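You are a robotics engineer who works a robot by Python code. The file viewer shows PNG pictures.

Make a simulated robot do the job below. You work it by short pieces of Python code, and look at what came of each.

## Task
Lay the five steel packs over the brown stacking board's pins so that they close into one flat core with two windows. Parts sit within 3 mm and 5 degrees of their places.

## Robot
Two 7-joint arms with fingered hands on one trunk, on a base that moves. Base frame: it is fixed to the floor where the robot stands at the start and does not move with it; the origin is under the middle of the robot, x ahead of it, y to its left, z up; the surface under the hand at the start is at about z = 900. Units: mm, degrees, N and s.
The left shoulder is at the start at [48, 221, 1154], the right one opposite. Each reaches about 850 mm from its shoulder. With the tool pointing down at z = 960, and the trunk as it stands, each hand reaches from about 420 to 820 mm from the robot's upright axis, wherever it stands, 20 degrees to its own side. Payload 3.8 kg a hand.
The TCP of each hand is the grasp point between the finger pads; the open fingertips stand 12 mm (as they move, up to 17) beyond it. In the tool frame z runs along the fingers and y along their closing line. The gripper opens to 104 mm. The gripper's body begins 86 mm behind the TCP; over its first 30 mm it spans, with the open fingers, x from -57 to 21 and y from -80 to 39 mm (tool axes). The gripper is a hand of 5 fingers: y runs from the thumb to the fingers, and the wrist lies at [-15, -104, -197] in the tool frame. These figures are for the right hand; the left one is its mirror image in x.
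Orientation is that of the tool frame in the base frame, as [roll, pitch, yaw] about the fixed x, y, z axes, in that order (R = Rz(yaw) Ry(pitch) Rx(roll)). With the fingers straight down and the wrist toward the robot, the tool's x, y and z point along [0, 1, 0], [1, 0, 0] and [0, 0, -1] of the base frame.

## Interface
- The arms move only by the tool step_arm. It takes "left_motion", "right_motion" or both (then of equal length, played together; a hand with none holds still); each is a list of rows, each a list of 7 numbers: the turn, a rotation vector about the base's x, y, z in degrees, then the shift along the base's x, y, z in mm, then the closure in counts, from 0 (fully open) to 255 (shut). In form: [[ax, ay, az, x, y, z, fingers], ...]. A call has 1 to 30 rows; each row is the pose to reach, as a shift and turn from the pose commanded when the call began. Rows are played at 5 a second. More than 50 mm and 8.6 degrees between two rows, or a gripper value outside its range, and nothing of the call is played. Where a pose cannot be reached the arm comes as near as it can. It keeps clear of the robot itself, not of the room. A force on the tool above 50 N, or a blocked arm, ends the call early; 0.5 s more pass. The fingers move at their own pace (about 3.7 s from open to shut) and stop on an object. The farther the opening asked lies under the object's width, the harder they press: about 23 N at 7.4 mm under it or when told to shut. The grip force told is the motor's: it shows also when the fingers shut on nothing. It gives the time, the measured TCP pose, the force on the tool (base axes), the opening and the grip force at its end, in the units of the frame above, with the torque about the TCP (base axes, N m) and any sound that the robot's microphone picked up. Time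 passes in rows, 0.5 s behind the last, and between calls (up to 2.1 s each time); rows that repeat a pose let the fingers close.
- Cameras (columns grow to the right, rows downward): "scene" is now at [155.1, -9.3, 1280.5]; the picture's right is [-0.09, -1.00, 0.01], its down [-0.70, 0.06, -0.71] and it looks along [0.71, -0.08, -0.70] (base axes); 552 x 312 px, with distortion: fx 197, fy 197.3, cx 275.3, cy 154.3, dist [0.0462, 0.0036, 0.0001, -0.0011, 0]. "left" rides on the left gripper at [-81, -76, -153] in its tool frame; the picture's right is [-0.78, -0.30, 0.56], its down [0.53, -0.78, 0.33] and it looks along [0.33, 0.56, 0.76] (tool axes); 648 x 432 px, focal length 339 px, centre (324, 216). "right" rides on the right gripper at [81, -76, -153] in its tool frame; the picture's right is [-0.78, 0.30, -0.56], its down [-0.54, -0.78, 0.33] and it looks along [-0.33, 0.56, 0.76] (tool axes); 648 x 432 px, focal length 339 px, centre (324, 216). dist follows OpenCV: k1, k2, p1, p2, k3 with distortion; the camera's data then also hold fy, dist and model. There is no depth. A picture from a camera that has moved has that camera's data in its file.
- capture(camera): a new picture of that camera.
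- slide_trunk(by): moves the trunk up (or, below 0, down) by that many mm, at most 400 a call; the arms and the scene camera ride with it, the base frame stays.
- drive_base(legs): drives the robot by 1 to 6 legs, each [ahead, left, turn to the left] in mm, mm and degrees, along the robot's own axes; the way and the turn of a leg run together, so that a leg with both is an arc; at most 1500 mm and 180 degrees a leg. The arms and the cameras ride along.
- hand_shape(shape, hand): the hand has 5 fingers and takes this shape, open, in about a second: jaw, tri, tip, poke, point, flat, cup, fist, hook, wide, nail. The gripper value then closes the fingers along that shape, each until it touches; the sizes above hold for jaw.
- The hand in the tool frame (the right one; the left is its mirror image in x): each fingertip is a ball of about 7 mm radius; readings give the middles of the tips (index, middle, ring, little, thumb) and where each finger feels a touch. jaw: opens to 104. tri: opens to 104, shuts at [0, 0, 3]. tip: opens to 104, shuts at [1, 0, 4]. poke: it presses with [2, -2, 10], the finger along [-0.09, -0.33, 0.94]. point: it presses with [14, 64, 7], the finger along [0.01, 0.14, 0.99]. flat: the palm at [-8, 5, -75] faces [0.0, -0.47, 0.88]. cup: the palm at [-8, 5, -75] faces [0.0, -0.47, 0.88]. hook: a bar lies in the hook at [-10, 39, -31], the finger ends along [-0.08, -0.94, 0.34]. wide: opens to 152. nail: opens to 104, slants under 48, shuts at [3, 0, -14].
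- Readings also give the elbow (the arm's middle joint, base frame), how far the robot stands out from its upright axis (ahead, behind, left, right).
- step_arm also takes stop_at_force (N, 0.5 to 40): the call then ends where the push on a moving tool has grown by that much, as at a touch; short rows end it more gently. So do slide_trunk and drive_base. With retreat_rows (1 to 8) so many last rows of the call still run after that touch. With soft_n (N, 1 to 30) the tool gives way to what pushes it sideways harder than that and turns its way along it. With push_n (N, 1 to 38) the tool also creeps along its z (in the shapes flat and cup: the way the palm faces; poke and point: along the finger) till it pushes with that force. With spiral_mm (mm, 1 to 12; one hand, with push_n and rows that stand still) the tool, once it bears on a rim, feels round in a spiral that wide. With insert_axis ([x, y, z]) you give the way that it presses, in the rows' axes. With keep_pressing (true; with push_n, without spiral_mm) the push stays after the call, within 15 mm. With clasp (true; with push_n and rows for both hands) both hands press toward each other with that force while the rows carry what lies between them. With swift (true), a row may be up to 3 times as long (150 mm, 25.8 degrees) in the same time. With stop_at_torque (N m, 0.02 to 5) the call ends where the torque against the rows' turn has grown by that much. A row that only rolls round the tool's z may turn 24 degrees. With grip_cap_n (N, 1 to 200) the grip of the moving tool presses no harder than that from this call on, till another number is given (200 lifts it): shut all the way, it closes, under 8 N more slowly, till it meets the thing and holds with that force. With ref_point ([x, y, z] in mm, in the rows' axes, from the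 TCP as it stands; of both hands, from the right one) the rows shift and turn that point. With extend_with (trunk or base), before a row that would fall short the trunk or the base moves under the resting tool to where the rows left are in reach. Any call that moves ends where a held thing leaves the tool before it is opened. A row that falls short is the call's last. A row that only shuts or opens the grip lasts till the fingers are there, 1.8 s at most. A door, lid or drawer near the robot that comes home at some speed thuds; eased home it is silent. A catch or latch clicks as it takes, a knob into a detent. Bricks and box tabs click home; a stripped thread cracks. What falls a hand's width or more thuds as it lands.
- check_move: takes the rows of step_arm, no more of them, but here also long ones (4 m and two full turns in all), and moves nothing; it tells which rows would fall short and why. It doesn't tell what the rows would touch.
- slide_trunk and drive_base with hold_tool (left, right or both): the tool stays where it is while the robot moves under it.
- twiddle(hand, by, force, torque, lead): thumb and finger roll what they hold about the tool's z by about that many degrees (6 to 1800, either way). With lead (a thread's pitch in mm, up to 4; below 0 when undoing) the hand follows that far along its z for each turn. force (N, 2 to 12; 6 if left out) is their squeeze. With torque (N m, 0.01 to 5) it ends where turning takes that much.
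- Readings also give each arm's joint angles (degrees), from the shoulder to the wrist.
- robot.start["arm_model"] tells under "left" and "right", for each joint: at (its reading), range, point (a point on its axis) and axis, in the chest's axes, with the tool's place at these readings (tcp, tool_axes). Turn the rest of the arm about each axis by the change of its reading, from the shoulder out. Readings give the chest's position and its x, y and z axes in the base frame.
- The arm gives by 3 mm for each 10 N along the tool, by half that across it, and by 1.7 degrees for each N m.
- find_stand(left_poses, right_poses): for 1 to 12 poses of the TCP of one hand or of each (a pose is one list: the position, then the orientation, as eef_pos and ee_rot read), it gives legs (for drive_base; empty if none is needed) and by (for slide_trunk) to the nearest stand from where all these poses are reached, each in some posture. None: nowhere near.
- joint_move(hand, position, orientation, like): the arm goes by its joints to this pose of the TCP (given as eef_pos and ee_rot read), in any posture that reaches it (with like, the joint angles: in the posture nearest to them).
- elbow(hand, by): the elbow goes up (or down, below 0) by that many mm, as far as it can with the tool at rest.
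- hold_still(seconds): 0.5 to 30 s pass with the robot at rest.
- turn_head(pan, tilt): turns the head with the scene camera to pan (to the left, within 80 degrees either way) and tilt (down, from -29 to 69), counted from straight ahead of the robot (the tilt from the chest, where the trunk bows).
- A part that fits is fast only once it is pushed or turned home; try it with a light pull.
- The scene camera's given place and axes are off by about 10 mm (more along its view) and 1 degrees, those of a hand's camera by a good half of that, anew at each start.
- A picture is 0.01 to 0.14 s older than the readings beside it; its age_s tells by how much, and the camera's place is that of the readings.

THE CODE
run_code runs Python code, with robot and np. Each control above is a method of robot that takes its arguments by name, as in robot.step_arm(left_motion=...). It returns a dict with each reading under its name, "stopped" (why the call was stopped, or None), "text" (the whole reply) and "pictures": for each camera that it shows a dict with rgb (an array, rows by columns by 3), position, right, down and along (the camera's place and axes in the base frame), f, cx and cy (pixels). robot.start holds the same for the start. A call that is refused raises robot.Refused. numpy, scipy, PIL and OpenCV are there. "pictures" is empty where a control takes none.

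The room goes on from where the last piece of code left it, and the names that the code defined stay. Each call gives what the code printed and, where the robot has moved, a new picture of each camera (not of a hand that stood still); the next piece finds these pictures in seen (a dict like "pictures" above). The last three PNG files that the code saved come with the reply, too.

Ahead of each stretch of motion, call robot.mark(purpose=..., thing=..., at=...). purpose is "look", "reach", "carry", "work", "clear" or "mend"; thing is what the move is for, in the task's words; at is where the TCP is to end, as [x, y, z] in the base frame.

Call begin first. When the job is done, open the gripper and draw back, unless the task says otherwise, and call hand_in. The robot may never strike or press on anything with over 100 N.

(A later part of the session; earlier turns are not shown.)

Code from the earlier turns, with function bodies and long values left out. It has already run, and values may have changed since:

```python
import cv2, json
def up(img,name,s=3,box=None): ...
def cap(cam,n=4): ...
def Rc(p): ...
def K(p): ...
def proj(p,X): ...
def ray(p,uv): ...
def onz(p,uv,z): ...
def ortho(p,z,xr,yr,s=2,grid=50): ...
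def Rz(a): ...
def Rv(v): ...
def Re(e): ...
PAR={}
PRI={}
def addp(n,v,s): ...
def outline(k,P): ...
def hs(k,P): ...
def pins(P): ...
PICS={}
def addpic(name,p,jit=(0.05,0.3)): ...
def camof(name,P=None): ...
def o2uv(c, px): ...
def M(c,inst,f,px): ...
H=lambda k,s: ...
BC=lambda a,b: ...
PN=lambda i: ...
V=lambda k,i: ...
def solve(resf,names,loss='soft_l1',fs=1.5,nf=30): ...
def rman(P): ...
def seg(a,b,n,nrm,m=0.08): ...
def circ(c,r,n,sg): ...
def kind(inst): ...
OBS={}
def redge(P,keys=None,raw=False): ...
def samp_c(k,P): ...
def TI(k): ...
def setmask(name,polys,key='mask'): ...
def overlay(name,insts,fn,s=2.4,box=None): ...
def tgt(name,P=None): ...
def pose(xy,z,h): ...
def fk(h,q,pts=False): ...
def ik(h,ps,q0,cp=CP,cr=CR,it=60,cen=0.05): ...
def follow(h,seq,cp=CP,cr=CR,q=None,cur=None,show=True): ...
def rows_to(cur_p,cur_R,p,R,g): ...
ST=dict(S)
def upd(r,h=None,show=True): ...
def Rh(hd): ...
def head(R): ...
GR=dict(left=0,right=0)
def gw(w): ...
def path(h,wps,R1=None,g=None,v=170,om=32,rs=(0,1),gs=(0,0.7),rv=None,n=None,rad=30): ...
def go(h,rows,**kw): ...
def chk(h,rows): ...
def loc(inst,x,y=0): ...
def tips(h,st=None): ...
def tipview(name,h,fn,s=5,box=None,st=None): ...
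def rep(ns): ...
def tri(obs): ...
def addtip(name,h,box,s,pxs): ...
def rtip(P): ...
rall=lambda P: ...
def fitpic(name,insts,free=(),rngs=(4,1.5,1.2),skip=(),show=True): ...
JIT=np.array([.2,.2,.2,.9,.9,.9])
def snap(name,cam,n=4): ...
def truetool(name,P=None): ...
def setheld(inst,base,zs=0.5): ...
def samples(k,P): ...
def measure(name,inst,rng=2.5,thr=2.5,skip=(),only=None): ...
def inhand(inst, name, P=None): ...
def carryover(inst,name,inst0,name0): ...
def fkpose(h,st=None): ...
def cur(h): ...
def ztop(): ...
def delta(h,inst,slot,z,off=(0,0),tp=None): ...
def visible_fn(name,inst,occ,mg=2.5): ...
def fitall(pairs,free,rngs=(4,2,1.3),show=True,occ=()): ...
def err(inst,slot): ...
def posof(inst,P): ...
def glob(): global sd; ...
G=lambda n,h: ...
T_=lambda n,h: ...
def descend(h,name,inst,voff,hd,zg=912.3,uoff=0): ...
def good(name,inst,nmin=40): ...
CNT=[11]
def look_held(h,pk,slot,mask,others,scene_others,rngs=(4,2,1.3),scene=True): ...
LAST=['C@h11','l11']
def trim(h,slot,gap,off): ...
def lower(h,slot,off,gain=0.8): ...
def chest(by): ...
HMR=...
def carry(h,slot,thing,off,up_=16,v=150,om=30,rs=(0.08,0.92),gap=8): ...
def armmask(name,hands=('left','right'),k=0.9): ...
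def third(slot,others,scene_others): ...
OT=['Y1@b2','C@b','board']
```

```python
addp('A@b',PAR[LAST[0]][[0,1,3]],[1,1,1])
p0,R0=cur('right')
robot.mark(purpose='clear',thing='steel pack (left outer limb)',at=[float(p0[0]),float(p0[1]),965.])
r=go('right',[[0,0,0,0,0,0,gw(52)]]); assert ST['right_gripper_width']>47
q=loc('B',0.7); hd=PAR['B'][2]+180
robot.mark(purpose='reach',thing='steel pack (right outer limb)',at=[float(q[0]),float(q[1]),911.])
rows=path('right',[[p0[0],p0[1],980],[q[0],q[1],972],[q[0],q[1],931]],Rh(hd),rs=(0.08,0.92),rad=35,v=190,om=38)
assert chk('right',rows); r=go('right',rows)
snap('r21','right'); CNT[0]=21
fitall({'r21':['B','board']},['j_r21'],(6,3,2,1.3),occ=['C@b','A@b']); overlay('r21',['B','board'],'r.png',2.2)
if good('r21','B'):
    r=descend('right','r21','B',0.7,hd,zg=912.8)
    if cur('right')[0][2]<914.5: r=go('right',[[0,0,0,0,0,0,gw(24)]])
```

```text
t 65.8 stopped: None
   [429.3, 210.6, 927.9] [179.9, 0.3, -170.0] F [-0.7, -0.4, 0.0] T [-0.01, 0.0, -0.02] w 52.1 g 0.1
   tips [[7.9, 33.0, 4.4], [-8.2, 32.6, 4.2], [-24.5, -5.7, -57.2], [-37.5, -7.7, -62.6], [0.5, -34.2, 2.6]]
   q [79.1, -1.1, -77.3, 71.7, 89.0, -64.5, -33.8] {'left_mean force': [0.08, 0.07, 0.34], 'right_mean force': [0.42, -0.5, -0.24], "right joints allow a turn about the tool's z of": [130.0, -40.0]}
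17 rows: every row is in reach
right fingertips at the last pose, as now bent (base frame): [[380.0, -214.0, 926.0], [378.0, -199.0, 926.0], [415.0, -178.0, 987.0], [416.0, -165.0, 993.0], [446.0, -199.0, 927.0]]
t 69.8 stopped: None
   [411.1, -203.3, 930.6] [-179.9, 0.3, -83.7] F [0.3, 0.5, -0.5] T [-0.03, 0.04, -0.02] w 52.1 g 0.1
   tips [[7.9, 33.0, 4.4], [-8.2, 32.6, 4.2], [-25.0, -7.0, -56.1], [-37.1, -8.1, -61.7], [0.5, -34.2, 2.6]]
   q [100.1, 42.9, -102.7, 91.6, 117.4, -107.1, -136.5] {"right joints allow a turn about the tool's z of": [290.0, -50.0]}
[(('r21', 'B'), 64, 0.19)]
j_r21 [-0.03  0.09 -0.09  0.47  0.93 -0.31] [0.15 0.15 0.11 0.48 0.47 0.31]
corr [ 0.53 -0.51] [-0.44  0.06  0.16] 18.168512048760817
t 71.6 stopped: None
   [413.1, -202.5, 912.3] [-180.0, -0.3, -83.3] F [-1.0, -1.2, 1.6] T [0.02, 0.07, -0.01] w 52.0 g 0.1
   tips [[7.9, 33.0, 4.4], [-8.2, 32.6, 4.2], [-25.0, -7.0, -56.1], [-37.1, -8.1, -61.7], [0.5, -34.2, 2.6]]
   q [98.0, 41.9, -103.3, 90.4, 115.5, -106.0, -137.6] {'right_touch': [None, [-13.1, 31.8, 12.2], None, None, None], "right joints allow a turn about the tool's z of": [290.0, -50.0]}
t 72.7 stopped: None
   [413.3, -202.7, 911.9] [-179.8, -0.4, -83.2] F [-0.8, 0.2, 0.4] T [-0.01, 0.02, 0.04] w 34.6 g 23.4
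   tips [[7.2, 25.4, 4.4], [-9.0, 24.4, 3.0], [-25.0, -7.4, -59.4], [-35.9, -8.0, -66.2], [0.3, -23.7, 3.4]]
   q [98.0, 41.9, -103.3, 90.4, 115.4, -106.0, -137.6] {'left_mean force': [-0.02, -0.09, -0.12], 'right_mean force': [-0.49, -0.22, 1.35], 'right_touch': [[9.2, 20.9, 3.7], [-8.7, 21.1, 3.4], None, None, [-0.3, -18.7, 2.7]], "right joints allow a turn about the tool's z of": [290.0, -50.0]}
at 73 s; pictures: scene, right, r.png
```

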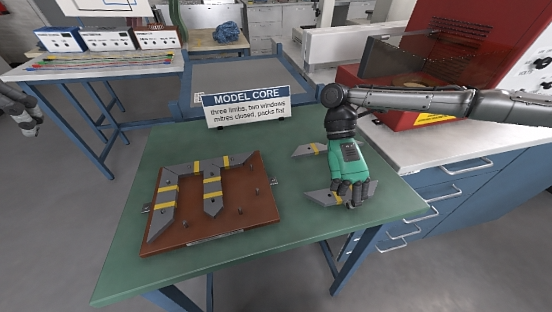

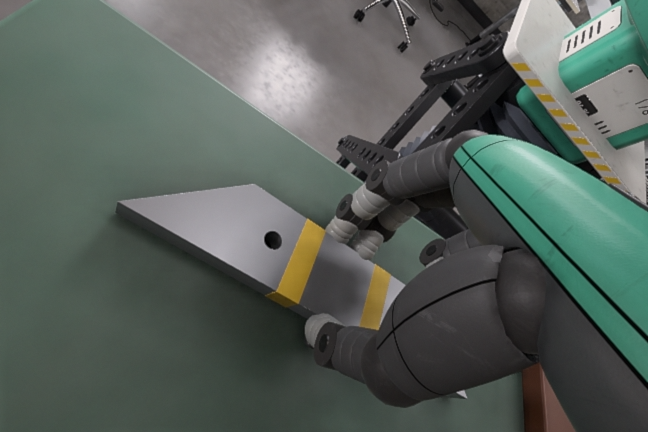

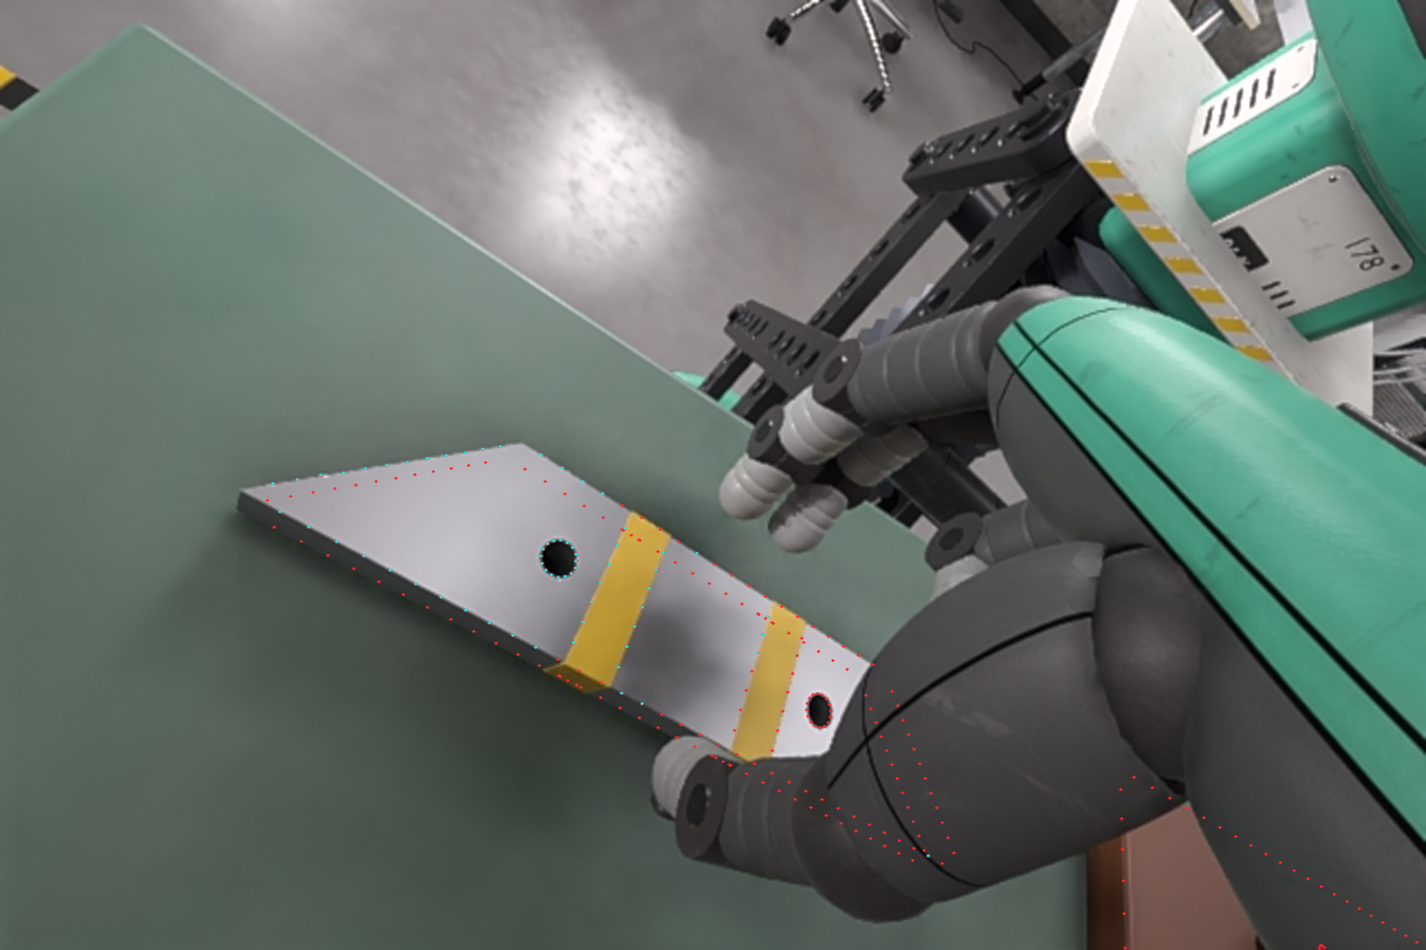

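```python
snap('r22','right'); CNT[0]=22; setmask('r22',HMR); addp('B@2',PAR['B'],[1.5,1.5,2]); snap('s22','scene'); armmask('s22'); snap('l22','left'); armmask('l22',('right',))
OT=['Y1@b2','C@b','A@b','board']
fitall({'r22':['B@2'],'s22':['B@2','Y2']+OT,'l22':OT},['j_r22','B@2','j_s22','j_l22','A@b'],(4,2,1.3)); err('A@b','left')
LAST[:]=['B@2','r22']
if good('r22','B@2'):
    r=carry('right','right','steel pack (right outer limb)',(0.4,0),om=34,rs=(0.1,0.92))
    e=look_held('right','B','right',HMR,OT,OT,(7,4,2,1.3)); e=third('right',OT,OT)
    overlay(LAST[1],[LAST[0],'C@b','board'],'r.png',2.2); overlay('l%d'%CNT[0],[LAST[0],'board'],'l.png',5,(330,0,600,230))
```

```text
[(('r22', 'B@2'), 17, 0.07), (('s22', 'B@2'), 66, 0.1), (('s22', 'Y2'), 70, 0.06), (('s22', 'Y1@b2'), 116, 0.12), (('s22', 'C@b'), 95, 0.14), (('s22', 'A@b'), 107, 0.1), (('s22', 'board'), 59, 0.06), (('l22', 'Y1@b2'), 125, 0.11), (('l22', 'C@b'), 110, 0.09), (('l22', 'A@b'), 138, 0.08), (('l22', 'board'), 165, 0.18)]
j_r22 [-0.01  0.09  0.    0.62  0.3  -0.5 ] [0.17 0.18 0.18 0.6  0.57 0.63]
B@2 [ 411.28 -202.63    6.28] [0.37 0.37 0.18]
j_s22 [ 0.    0.03 -0.02 -0.37  0.08 -0.11] [0.07 0.07 0.05 0.67 0.71 0.37]
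j_l22 [-0.05 -0.06  0.   -1.18  0.82 -0.07] [0.05 0.07 0.04 0.52 0.44 0.34]
A@b [430.36 211.62  99.5 ] [0.12 0.12 0.09]
A@b hole bottoms less pin tops (out, along, up): [  0.33   0.26 -18.62] [  0.26   0.26 -18.62]
at 73 s; pictures: none, as the robot has not moved
```

```python
overlay('r22',['B@2'],'r0.png',2.2)
print(OBS[('r22','B@2')][4], PICS['r22']['position'], seen['right']['position'])
PRI['j_r22']=(np.zeros(6),JIT*1.5)
fitall({'r22':['B@2'],'s22':['B@2','Y2']+OT},['j_r22','B@2','j_s22'],(8,5,3,2,1.3)); overlay('r22',['B@2'],'r.png',2.2)
```

```text
['top' 'top' 'top' 'top' 'top' 'top' 'top' 'top' 'top' 'top' 'top' 'top' 'top' 'top' 'top' 'hole' 'hole'] [ 498.5 -276.5 1063.9] [ 498.5 -276.5 1063.9]
[(('r22', 'B@2'), 67, 0.25), (('s22', 'B@2'), 66, 0.1), (('s22', 'Y2'), 70, 0.06), (('s22', 'Y1@b2'), 116, 0.12), (('s22', 'C@b'), 95, 0.14), (('s22', 'A@b'), 107, 0.1), (('s22', 'board'), 59, 0.06)]
j_r22 [-0.06  0.25  0.05  2.31  1.87  0.85] [0.21 0.2  0.2  0.63 0.66 0.38]
B@2 [ 411.39 -202.82    6.31] [0.38 0.38 0.19]
j_s22 [-0.01  0.02 -0.03 -0.3  -0.07 -0.18] [0.07 0.07 0.05 0.66 0.71 0.36]
at 73 s; pictures: r0.png, r.png
```

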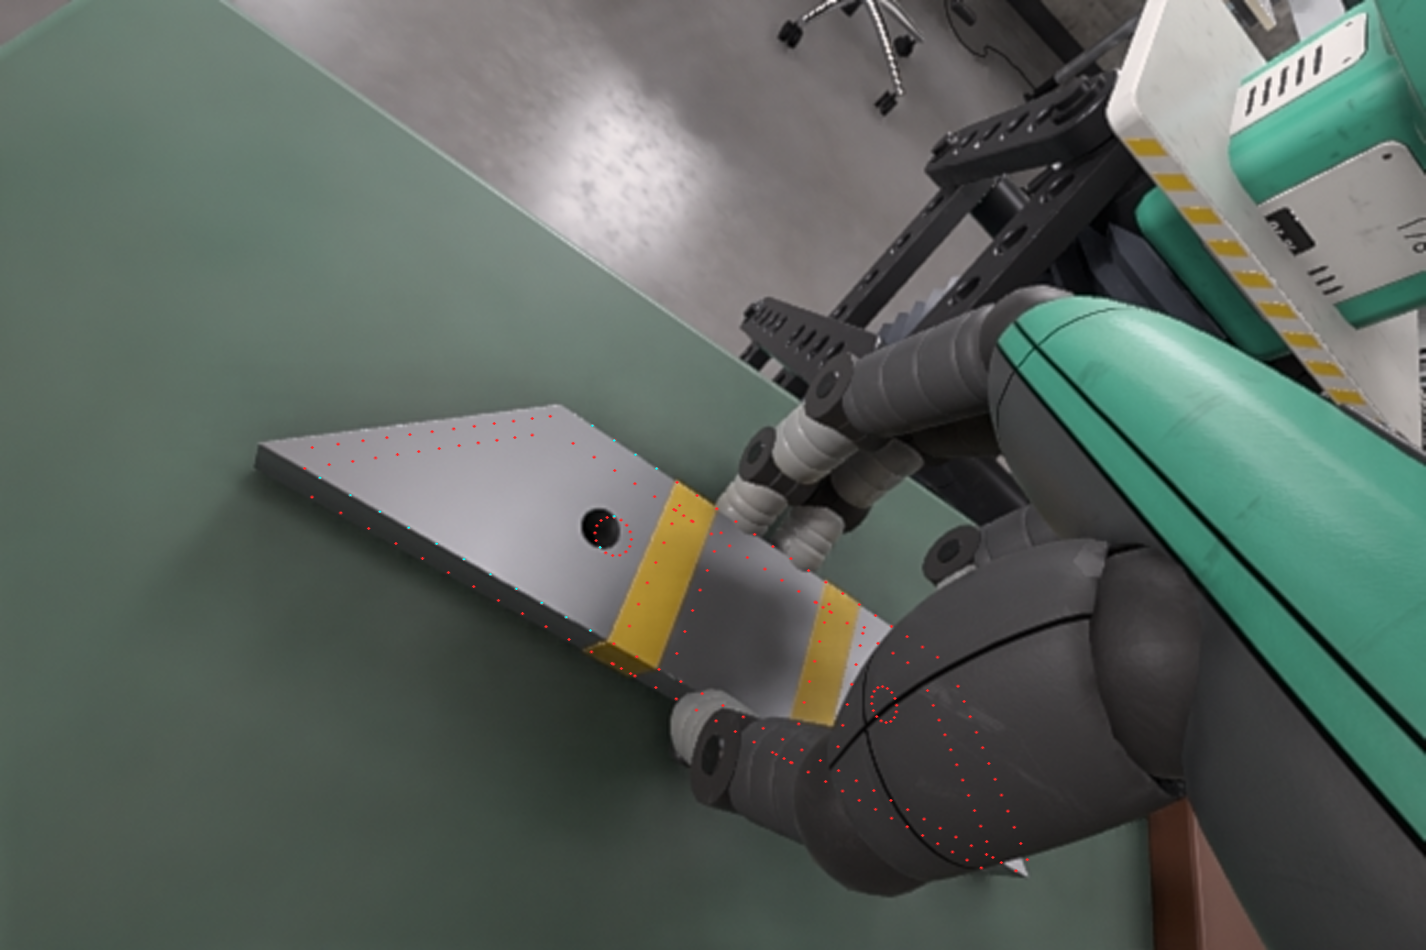

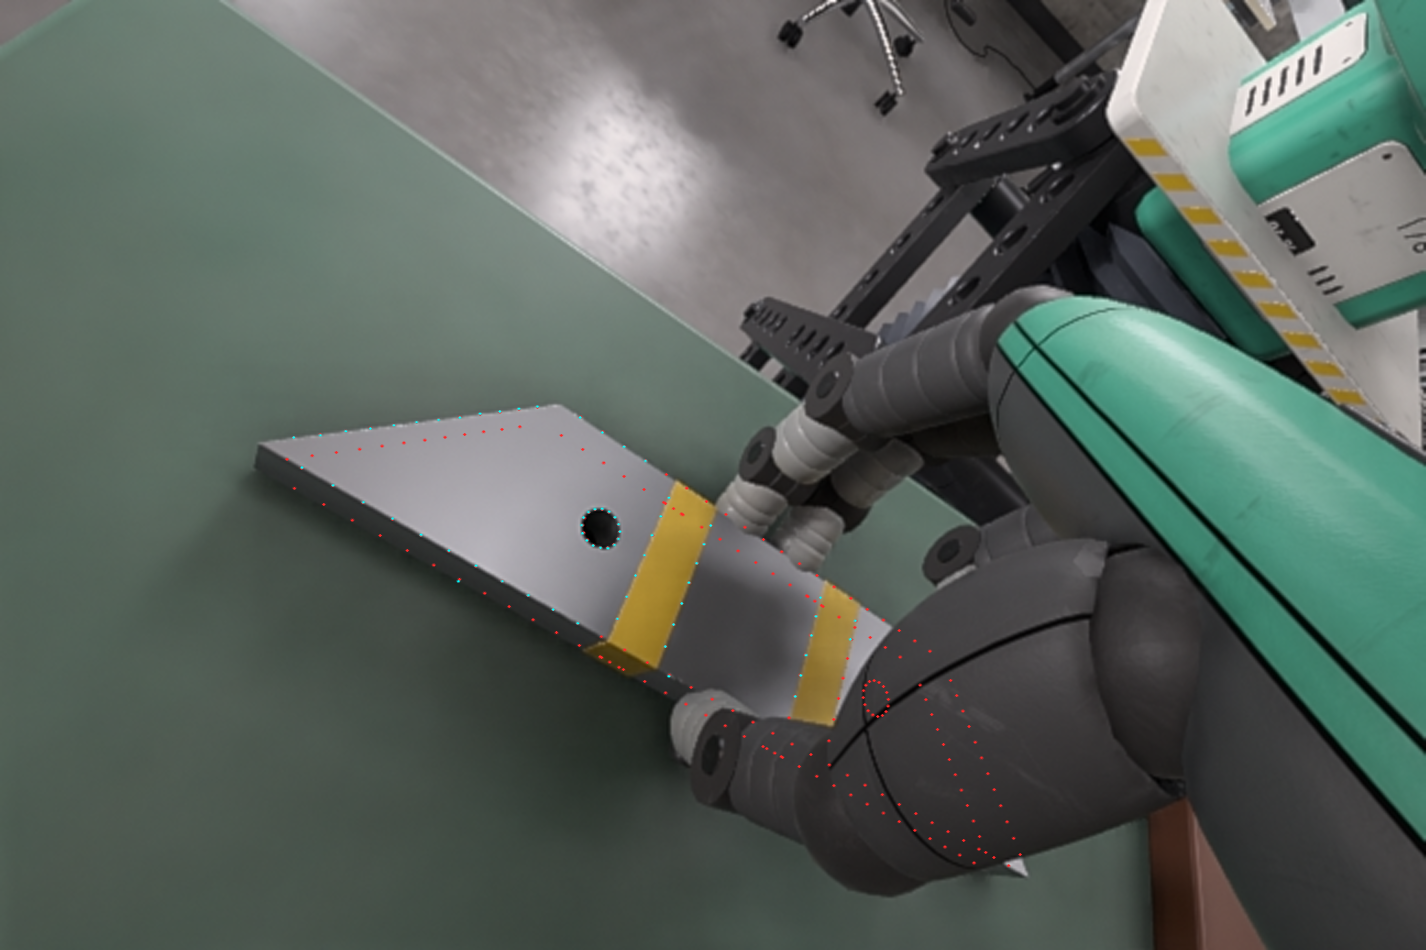

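```python
r=carry('right','right','steel pack (right outer limb)',(0.4,0),om=34,rs=(0.1,0.92))
e=look_held('right','B','right',HMR,OT,OT,(8,5,3,2,1.3)); e=third('right',OT,OT)
overlay(LAST[1],[LAST[0],'C@b','board'],'r.png',2.2); overlay('l%d'%CNT[0],[LAST[0],'board'],'l.png',5,(330,0,600,230))
```

```text
[  0.     0.   -86.75] [ 54.69 211.32  41.65]
20 rows: every row is in reach
right fingertips at the last pose, as now bent (base frame): [[455.0, 31.0, 948.0], [472.0, 34.0, 949.0], [493.0, 5.0, 1012.0], [504.0, 6.0, 1018.0], [471.0, -16.0, 949.0]]
t 77.1 stopped: None
   [468.2, 7.8, 953.2] [-179.8, -0.2, -170.2] F [-0.2, -0.3, -5.9] T [0.04, -0.02, 0.0] w 32.7 g 23.0
   tips [[8.7, 25.2, 4.2], [-7.7, 24.8, 3.2], [-24.8, -5.1, -64.9], [-36.4, -5.5, -69.6], [0.3, -23.7, 3.4]]
   q [102.9, 31.8, -102.9, 91.0, 124.7, -55.3, -53.2] {'right_touch': [[9.3, 19.2, 4.8], [-8.4, 19.2, 4.0], None, None, [0.5, -20.8, 2.3]], "right joints allow a turn about the tool's z of": [40.0, -130.0]}
expected [466.89  10.23 952.83 -80.38  -0.03  -0.29]
B@h23 hole bottoms less pin tops (out, along, up): [5.02 3.   6.91] [6.   3.01 6.05]
[(('r23', 'B@h23'), 79, 0.13), (('r23', 'C@b'), 65, 0.17), (('r23', 'A@b'), 117, 0.17), (('r23', 'board'), 65, 0.17), (('s23', 'B@h23'), 86, 0.12), (('s23', 'Y1@b2'), 66, 0.12), (('s23', 'C@b'), 92, 0.12), (('s23', 'A@b'), 111, 0.15), (('s23', 'board'), 37, 0.09)]
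B@h23 [467.62   9.3  952.11 -79.69   0.56  -0.02] [0.14 0.19 0.28 0.13 0.19 0.38]
j_r23 [0.06 0.12 0.05 0.34 1.05 0.53] [0.06 0.06 0.05 0.25 0.25 0.23]
j_s23 [ 0.01  0.03  0.04 -0.32  0.36  0.04] [0.08 0.08 0.07 0.66 0.7  0.6 ]
B@h23 hole bottoms less pin tops (out, along, up): [5.   2.99 6.92] [6.04 3.   6.14]
[(('r23', 'B@h23'), 79, 0.14), (('r23', 'C@b'), 65, 0.17), (('r23', 'A@b'), 117, 0.17), (('r23', 'board'), 65, 0.17), (('l23', 'B@h23'), 42, 0.12), (('l23', 'Y1@b2'), 123, 0.12), (('l23', 'C@b'), 112, 0.11), (('l23', 'A@b'), 138, 0.08), (('l23', 'board'), 141, 0.2), (('s23', 'B@h23'), 86, 0.12), (('s23', 'Y1@b2'), 66, 0.12), (('s23', 'C@b'), 92, 0.12), (('s23', 'A@b'), 111, 0.15), (('s23', 'board'), 37, 0.09)]
B@h23 [467.62   9.28 952.11 -79.69   0.54   0.04] [0.13 0.15 0.19 0.12 0.16 0.34]
j_r23 [0.06 0.12 0.05 0.34 1.05 0.53] [0.05 0.05 0.05 0.24 0.24 0.19]
j_s23 [ 0.01  0.03  0.05 -0.3   0.35  0.03] [0.08 0.08 0.06 0.66 0.7  0.58]
j_l23 [-0.04 -0.07  0.   -1.12  0.75 -0.15] [0.05 0.06 0.04 0.47 0.4  0.33]
B@h23 hole bottoms less pin tops (out, along, up): [5.   2.98 6.91] [6.05 2.99 6.15]
at 77 s; pictures: scene, right, r.png, l.png
```

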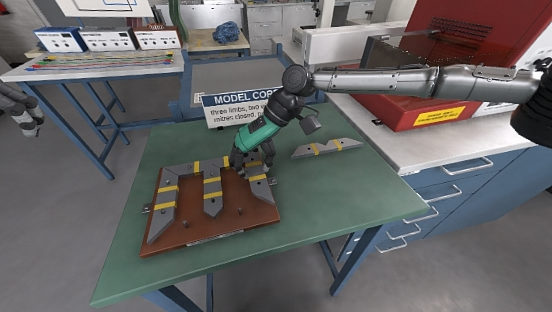

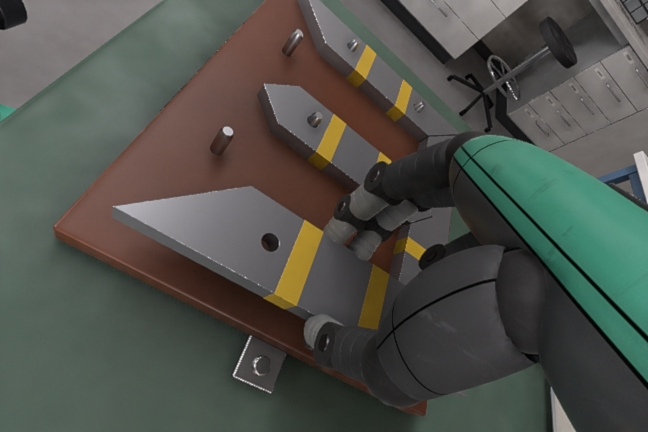

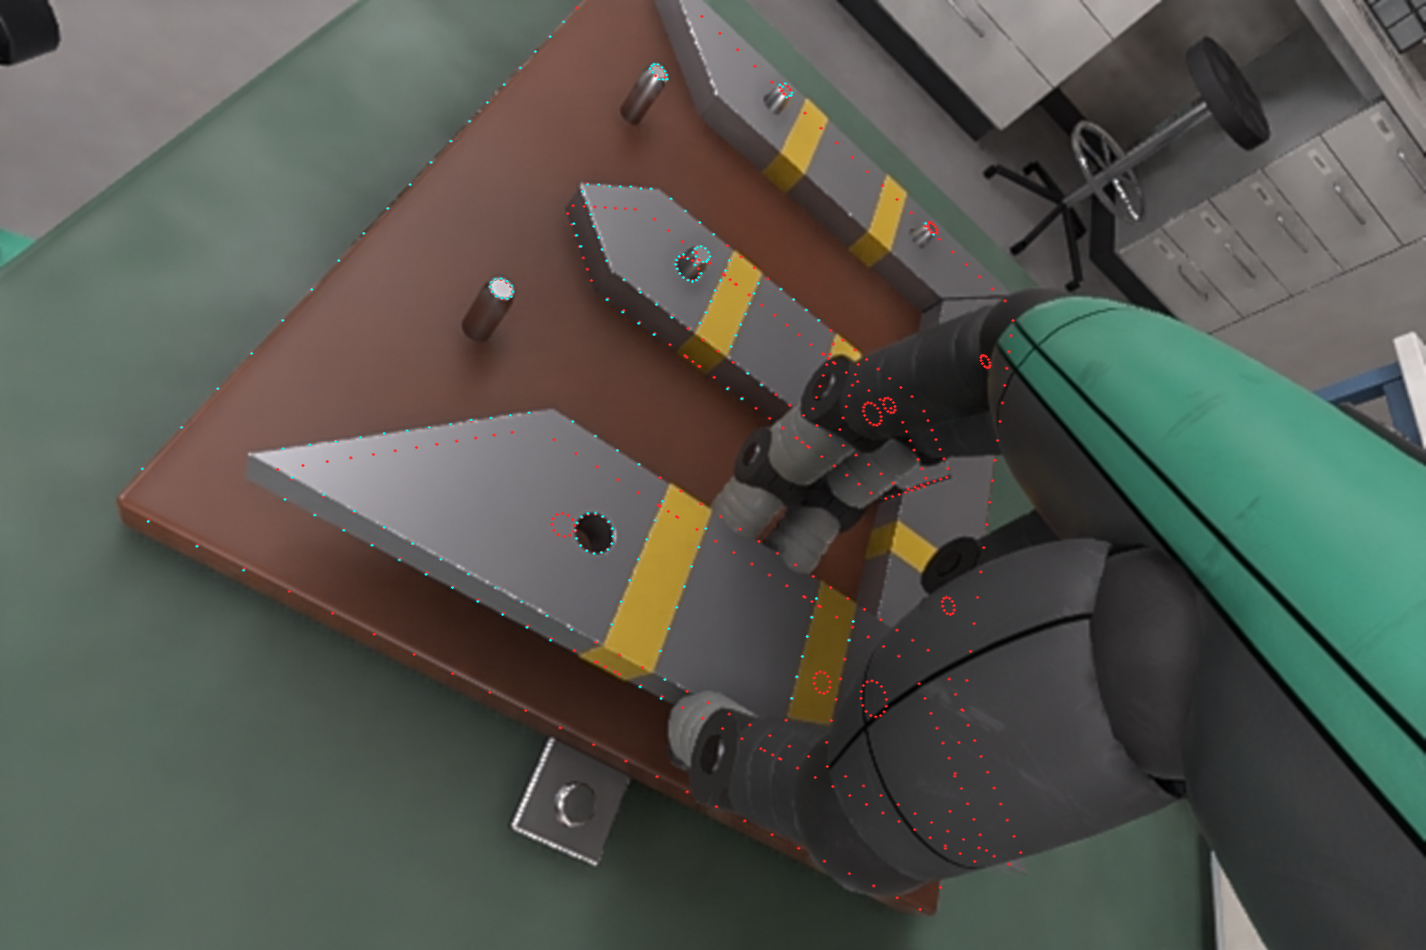

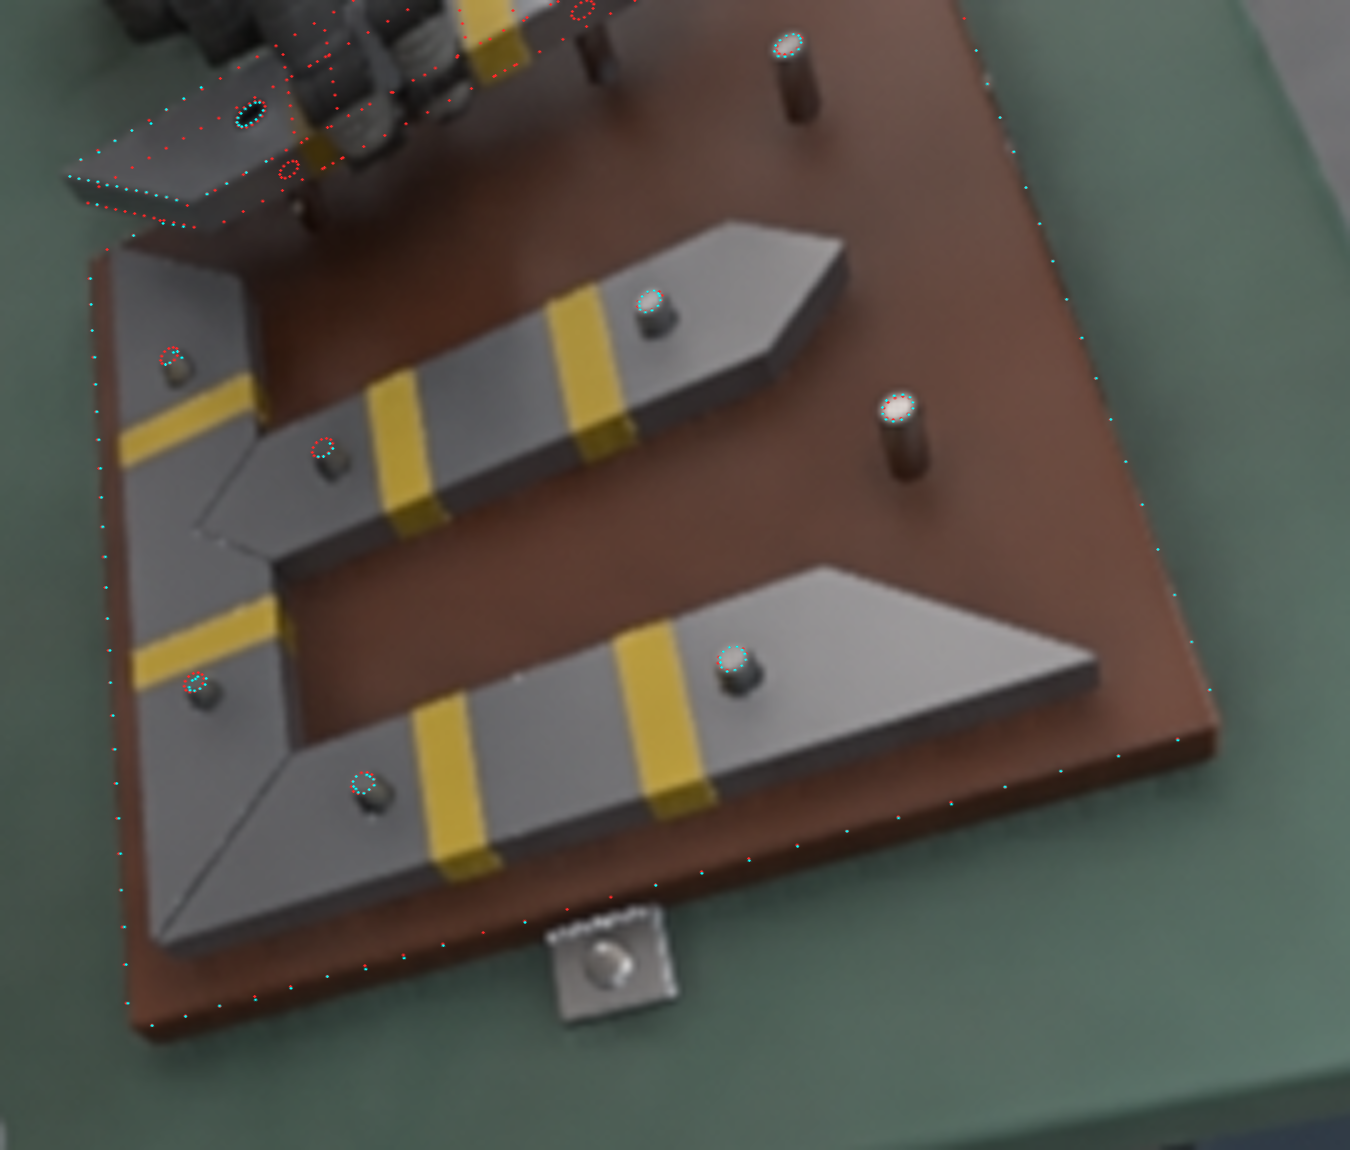

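```python
r=trim('right','right',2.0,(0.4,0))
e=look_held('right','B','right',HMR,OT,OT,(6,3,2,1.3)); e=third('right',OT,OT)
if np.abs(e[:,:2]-[0.4,0]).max()<1.3 and good(LAST[1],LAST[0]):
    r=lower('right','right',(0.4,0),0.85)
    e=look_held('right','B','right',HMR,OT,OT,(6,3,2,1.3)); e=third('right',OT,OT)
up(PICS['l%d'%CNT[0]]['rgb'],'l.png',5,(330,0,600,230))
```

```text
trim [-0.08  0.32 -0.75] [-3.71  4.56 -4.54]
t 78.2 stopped: None
   [463.2, 12.4, 948.0] [-179.8, -0.9, -170.9] F [-0.3, -0.2, -5.4] T [0.04, 0.0, -0.04] w 32.6 g 22.9
   tips [[8.7, 25.2, 4.2], [-7.7, 24.8, 3.2], [-24.7, -3.5, -65.6], [-36.7, -6.4, -70.2], [0.3, -23.7, 3.4]]
   q [102.5, 31.5, -103.1, 91.4, 124.3, -54.4, -51.9] {'right_touch': [[8.1, 20.0, 4.2], [-8.1, 20.3, 3.1], None, None, [0.0, -19.5, 3.4]], "right joints allow a turn about the tool's z of": [40.0, -130.0]}
expected [462.72  12.24 946.76 -80.3    0.14  -0.1 ]
B@h24 hole bottoms less pin tops (out, along, up): [ 1.9  -0.28  1.96] [ 0.97 -0.27  1.95]
[(('r24', 'B@h24'), 80, 0.18), (('r24', 'C@b'), 64, 0.14), (('r24', 'A@b'), 116, 0.15), (('r24', 'board'), 64, 0.16), (('s24', 'B@h24'), 90, 0.09), (('s24', 'Y1@b2'), 63, 0.14), (('s24', 'C@b'), 92, 0.12), (('s24', 'A@b'), 108, 0.13), (('s24', 'board'), 48, 0.08)]
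B@h24 [463.82  12.7  947.63 -81.08  -0.05   0.13] [0.13 0.18 0.26 0.13 0.19 0.39]
j_r24 [ 0.18  0.1   0.24  1.56  0.51 -0.01] [0.05 0.05 0.04 0.24 0.23 0.22]
j_s24 [ 0.02  0.01  0.01 -0.36  0.26  0.21] [0.08 0.08 0.07 0.66 0.7  0.58]
B@h24 hole bottoms less pin tops (out, along, up): [ 1.95 -0.3   2.01] [ 1.06 -0.3   2.08]
[(('r24', 'B@h24'), 80, 0.17), (('r24', 'C@b'), 64, 0.14), (('r24', 'A@b'), 117, 0.15), (('r24', 'board'), 63, 0.17), (('l24', 'B@h24'), 45, 0.15), (('l24', 'Y1@b2'), 121, 0.12), (('l24', 'C@b'), 112, 0.11), (('l24', 'A@b'), 138, 0.08), (('l24', 'board'), 142, 0.18), (('s24', 'B@h24'), 90, 0.09), (('s24', 'Y1@b2'), 64, 0.14), (('s24', 'C@b'), 92, 0.12), (('s24', 'A@b'), 108, 0.13), (('s24', 'board'), 48, 0.07)]
B@h24 [463.85  12.77 947.5  -81.06  -0.12   0.29] [0.12 0.14 0.19 0.12 0.16 0.35]
j_r24 [0.19 0.1  0.25 1.56 0.55 0.05] [0.05 0.05 0.04 0.23 0.22 0.19]
j_s24 [ 0.02  0.01  0.02 -0.37  0.29  0.3 ] [0.08 0.08 0.07 0.66 0.7  0.56]
j_l24 [-0.05 -0.08  0.   -1.09  0.8  -0.09] [0.05 0.06 0.04 0.47 0.4  0.33]
B@h24 hole bottoms less pin tops (out, along, up): [ 1.85 -0.27  1.83] [ 0.99 -0.27  2.  ]
at 78 s; pictures: scene, right, l.png
```

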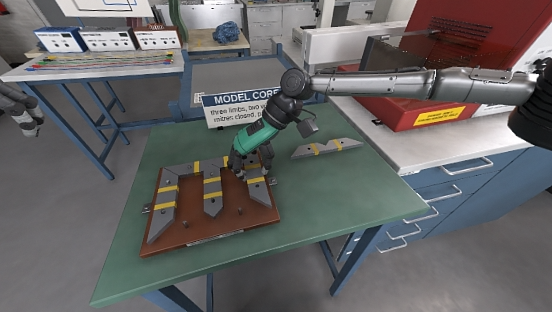

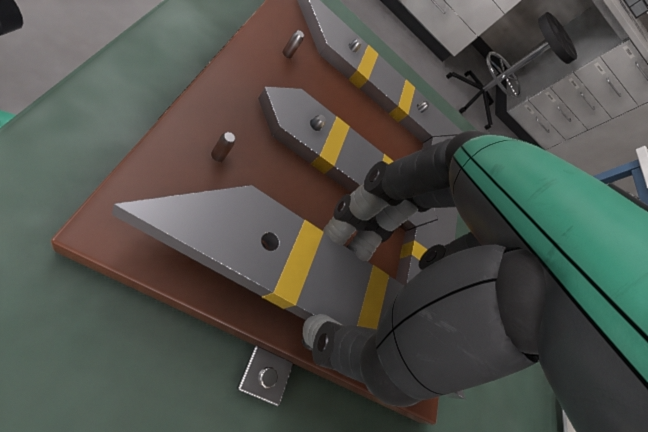

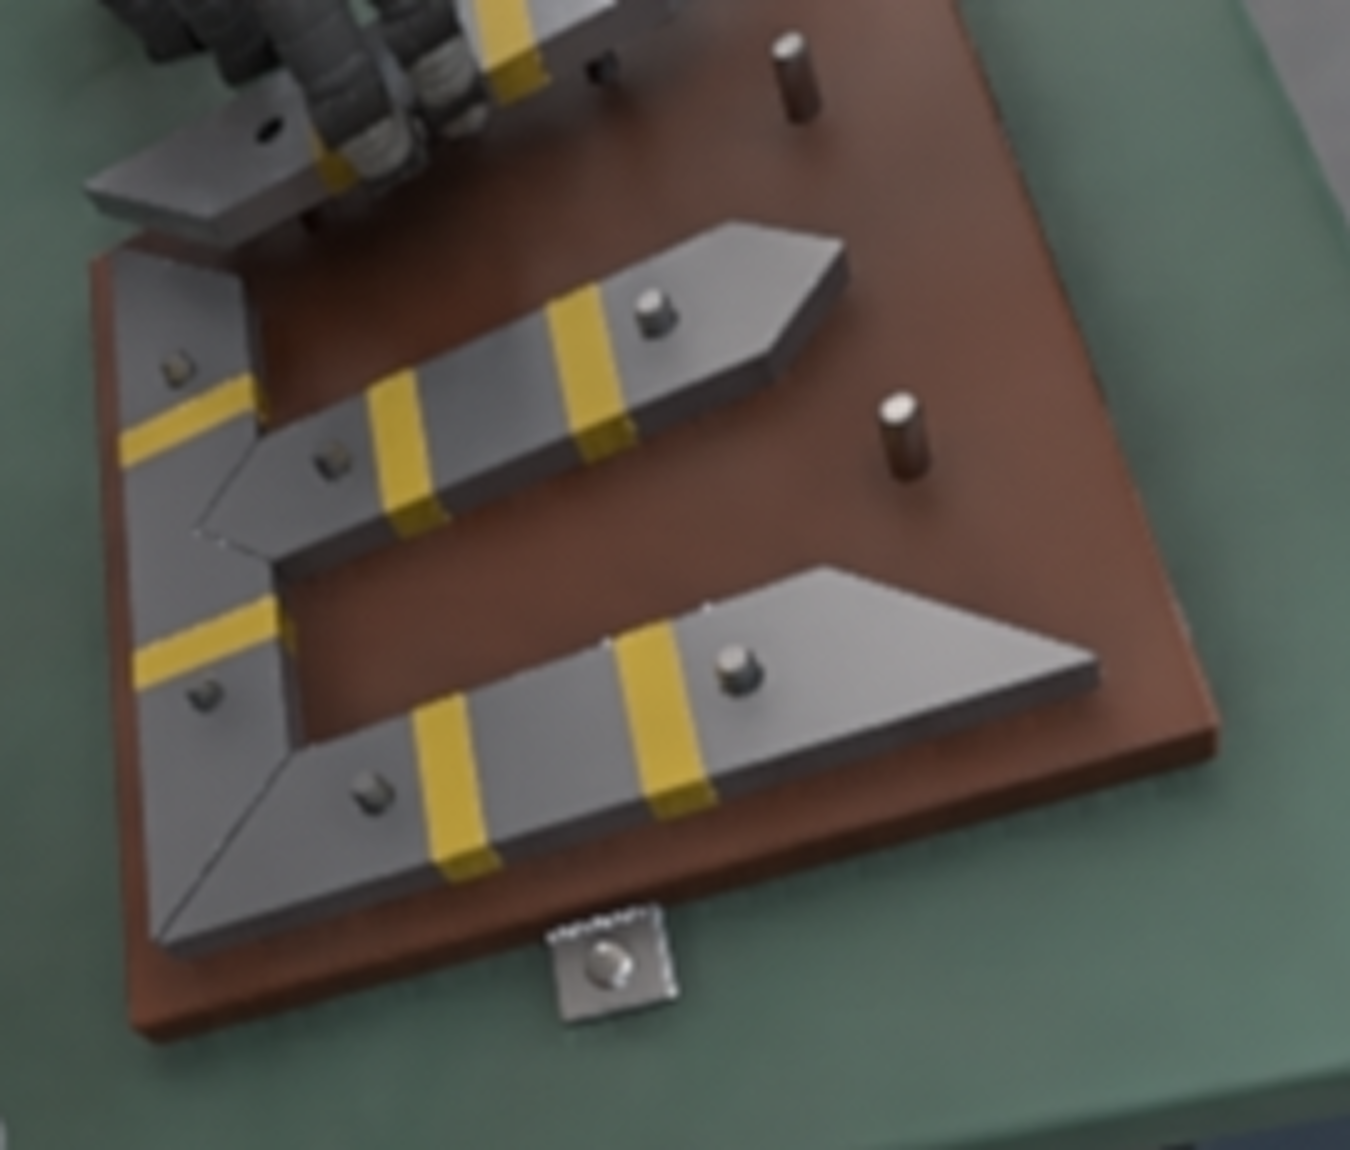

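```python
rv,d=delta('right',LAST[0],'right',PAR['zt'][0]+PAR['bz'][0]+PAR['t'][0],(0.35,-0.05),truetool(LAST[1])[0]); rv[:2]=0; D=-d[2]; print(rv,d)
r=go('right',[[*rv,d[0],d[1],-z,GR['right']] for z in(0.4,1.6,3.6,6.5,10,13.5,D-4,D-1.7,D,D+1.3,D+2.3)],stop_at_force=3.5)
e=look_held('right','B','right',HMR,OT,OT,(6,3,2,1.3)); e=third('right',OT,OT)
up(PICS['l%d'%CNT[0]]['rgb'],'l.png',5,(330,0,600,230))
```

```text
[0.   0.   0.62] [  0.     1.15 -20.54]
t 81.2 stopped: stopped in row 11 (right hand): the force on the tool changed by as much as was asked; the commanded pose now lies on the row's line, as far along as the tool got
   [462.8, 15.8, 927.1] [-179.7, -0.4, -170.3] F [-0.7, -0.2, -3.7] T [0.01, 0.04, -0.02] w 32.5 g 22.5
   tips [[9.2, 24.9, 4.7], [-7.7, 24.8, 3.2], [-24.7, -3.5, -65.6], [-36.7, -6.4, -70.2], [-1.0, -25.2, 2.9]]
   q [100.9, 30.7, -104.6, 90.7, 123.8, -52.4, -53.6] {'right_touch': [[9.3, 20.4, 3.8], [-9.0, 19.9, 2.5], None, None, [-0.2, -20.4, 2.7]], "right joints allow a turn about the tool's z of": [30.0, -130.0], 'stopped in row 11 (right hand)': "the force on the tool changed by as much as was asked; the commanded pose now lies on the row's line, as far along as the tool got"}
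expected [462.93  13.71 928.07 -80.44   0.34   0.16]
B@h25 hole bottoms less pin tops (out, along, up): [ -0.29   0.15 -18.63] [ -0.43   0.15 -18.78]
[(('r25', 'B@h25'), 75, 0.12), (('r25', 'C@b'), 65, 0.18), (('r25', 'A@b'), 97, 0.14), (('r25', 'board'), 79, 0.21), (('s25', 'B@h25'), 86, 0.13), (('s25', 'Y1@b2'), 69, 0.13), (('s25', 'C@b'), 84, 0.14), (('s25', 'A@b'), 109, 0.14), (('s25', 'board'), 46, 0.07)]
B@h25 [463.91  14.62 926.94 -80.54   0.13  -0.07] [0.11 0.18 0.25 0.14 0.2  0.39]
j_r25 [-0.05 -0.07  0.04  0.71  0.28  1.82] [0.05 0.04 0.04 0.17 0.19 0.18]
j_s25 [-0.    0.    0.03 -0.16  0.16  0.24] [0.08 0.08 0.07 0.68 0.71 0.58]
B@h25 hole bottoms less pin tops (out, along, up): [ -0.27   0.14 -18.56] [ -0.4    0.14 -18.74]
[(('r25', 'B@h25'), 75, 0.11), (('r25', 'C@b'), 65, 0.17), (('r25', 'A@b'), 98, 0.14), (('r25', 'board'), 79, 0.22), (('l25', 'B@h25'), 65, 0.13), (('l25', 'Y1@b2'), 115, 0.11), (('l25', 'C@b'), 110, 0.11), (('l25', 'A@b'), 139, 0.07), (('l25', 'board'), 142, 0.23), (('s25', 'B@h25'), 86, 0.12), (('s25', 'Y1@b2'), 69, 0.14), (('s25', 'C@b'), 84, 0.14), (('s25', 'A@b'), 109, 0.14), (('s25', 'board'), 46, 0.07)]
B@h25 [463.93  14.67 926.8  -80.49  -0.04   0.07] [0.09 0.13 0.16 0.12 0.13 0.34]
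j_r25 [-0.03 -0.07  0.06  0.71  0.33  1.89] [0.05 0.04 0.04 0.16 0.18 0.15]
j_s25 [-0.01 -0.    0.04 -0.12  0.15  0.29] [0.08 0.08 0.07 0.68 0.7  0.56]
j_l25 [-0.07 -0.07  0.01 -1.14  0.62 -0.1 ] [0.05 0.06 0.04 0.45 0.4  0.33]
B@h25 hole bottoms less pin tops (out, along, up): [ -0.38   0.13 -18.81] [ -0.44   0.13 -18.76]
at 81 s; pictures: scene, right, l.png
```

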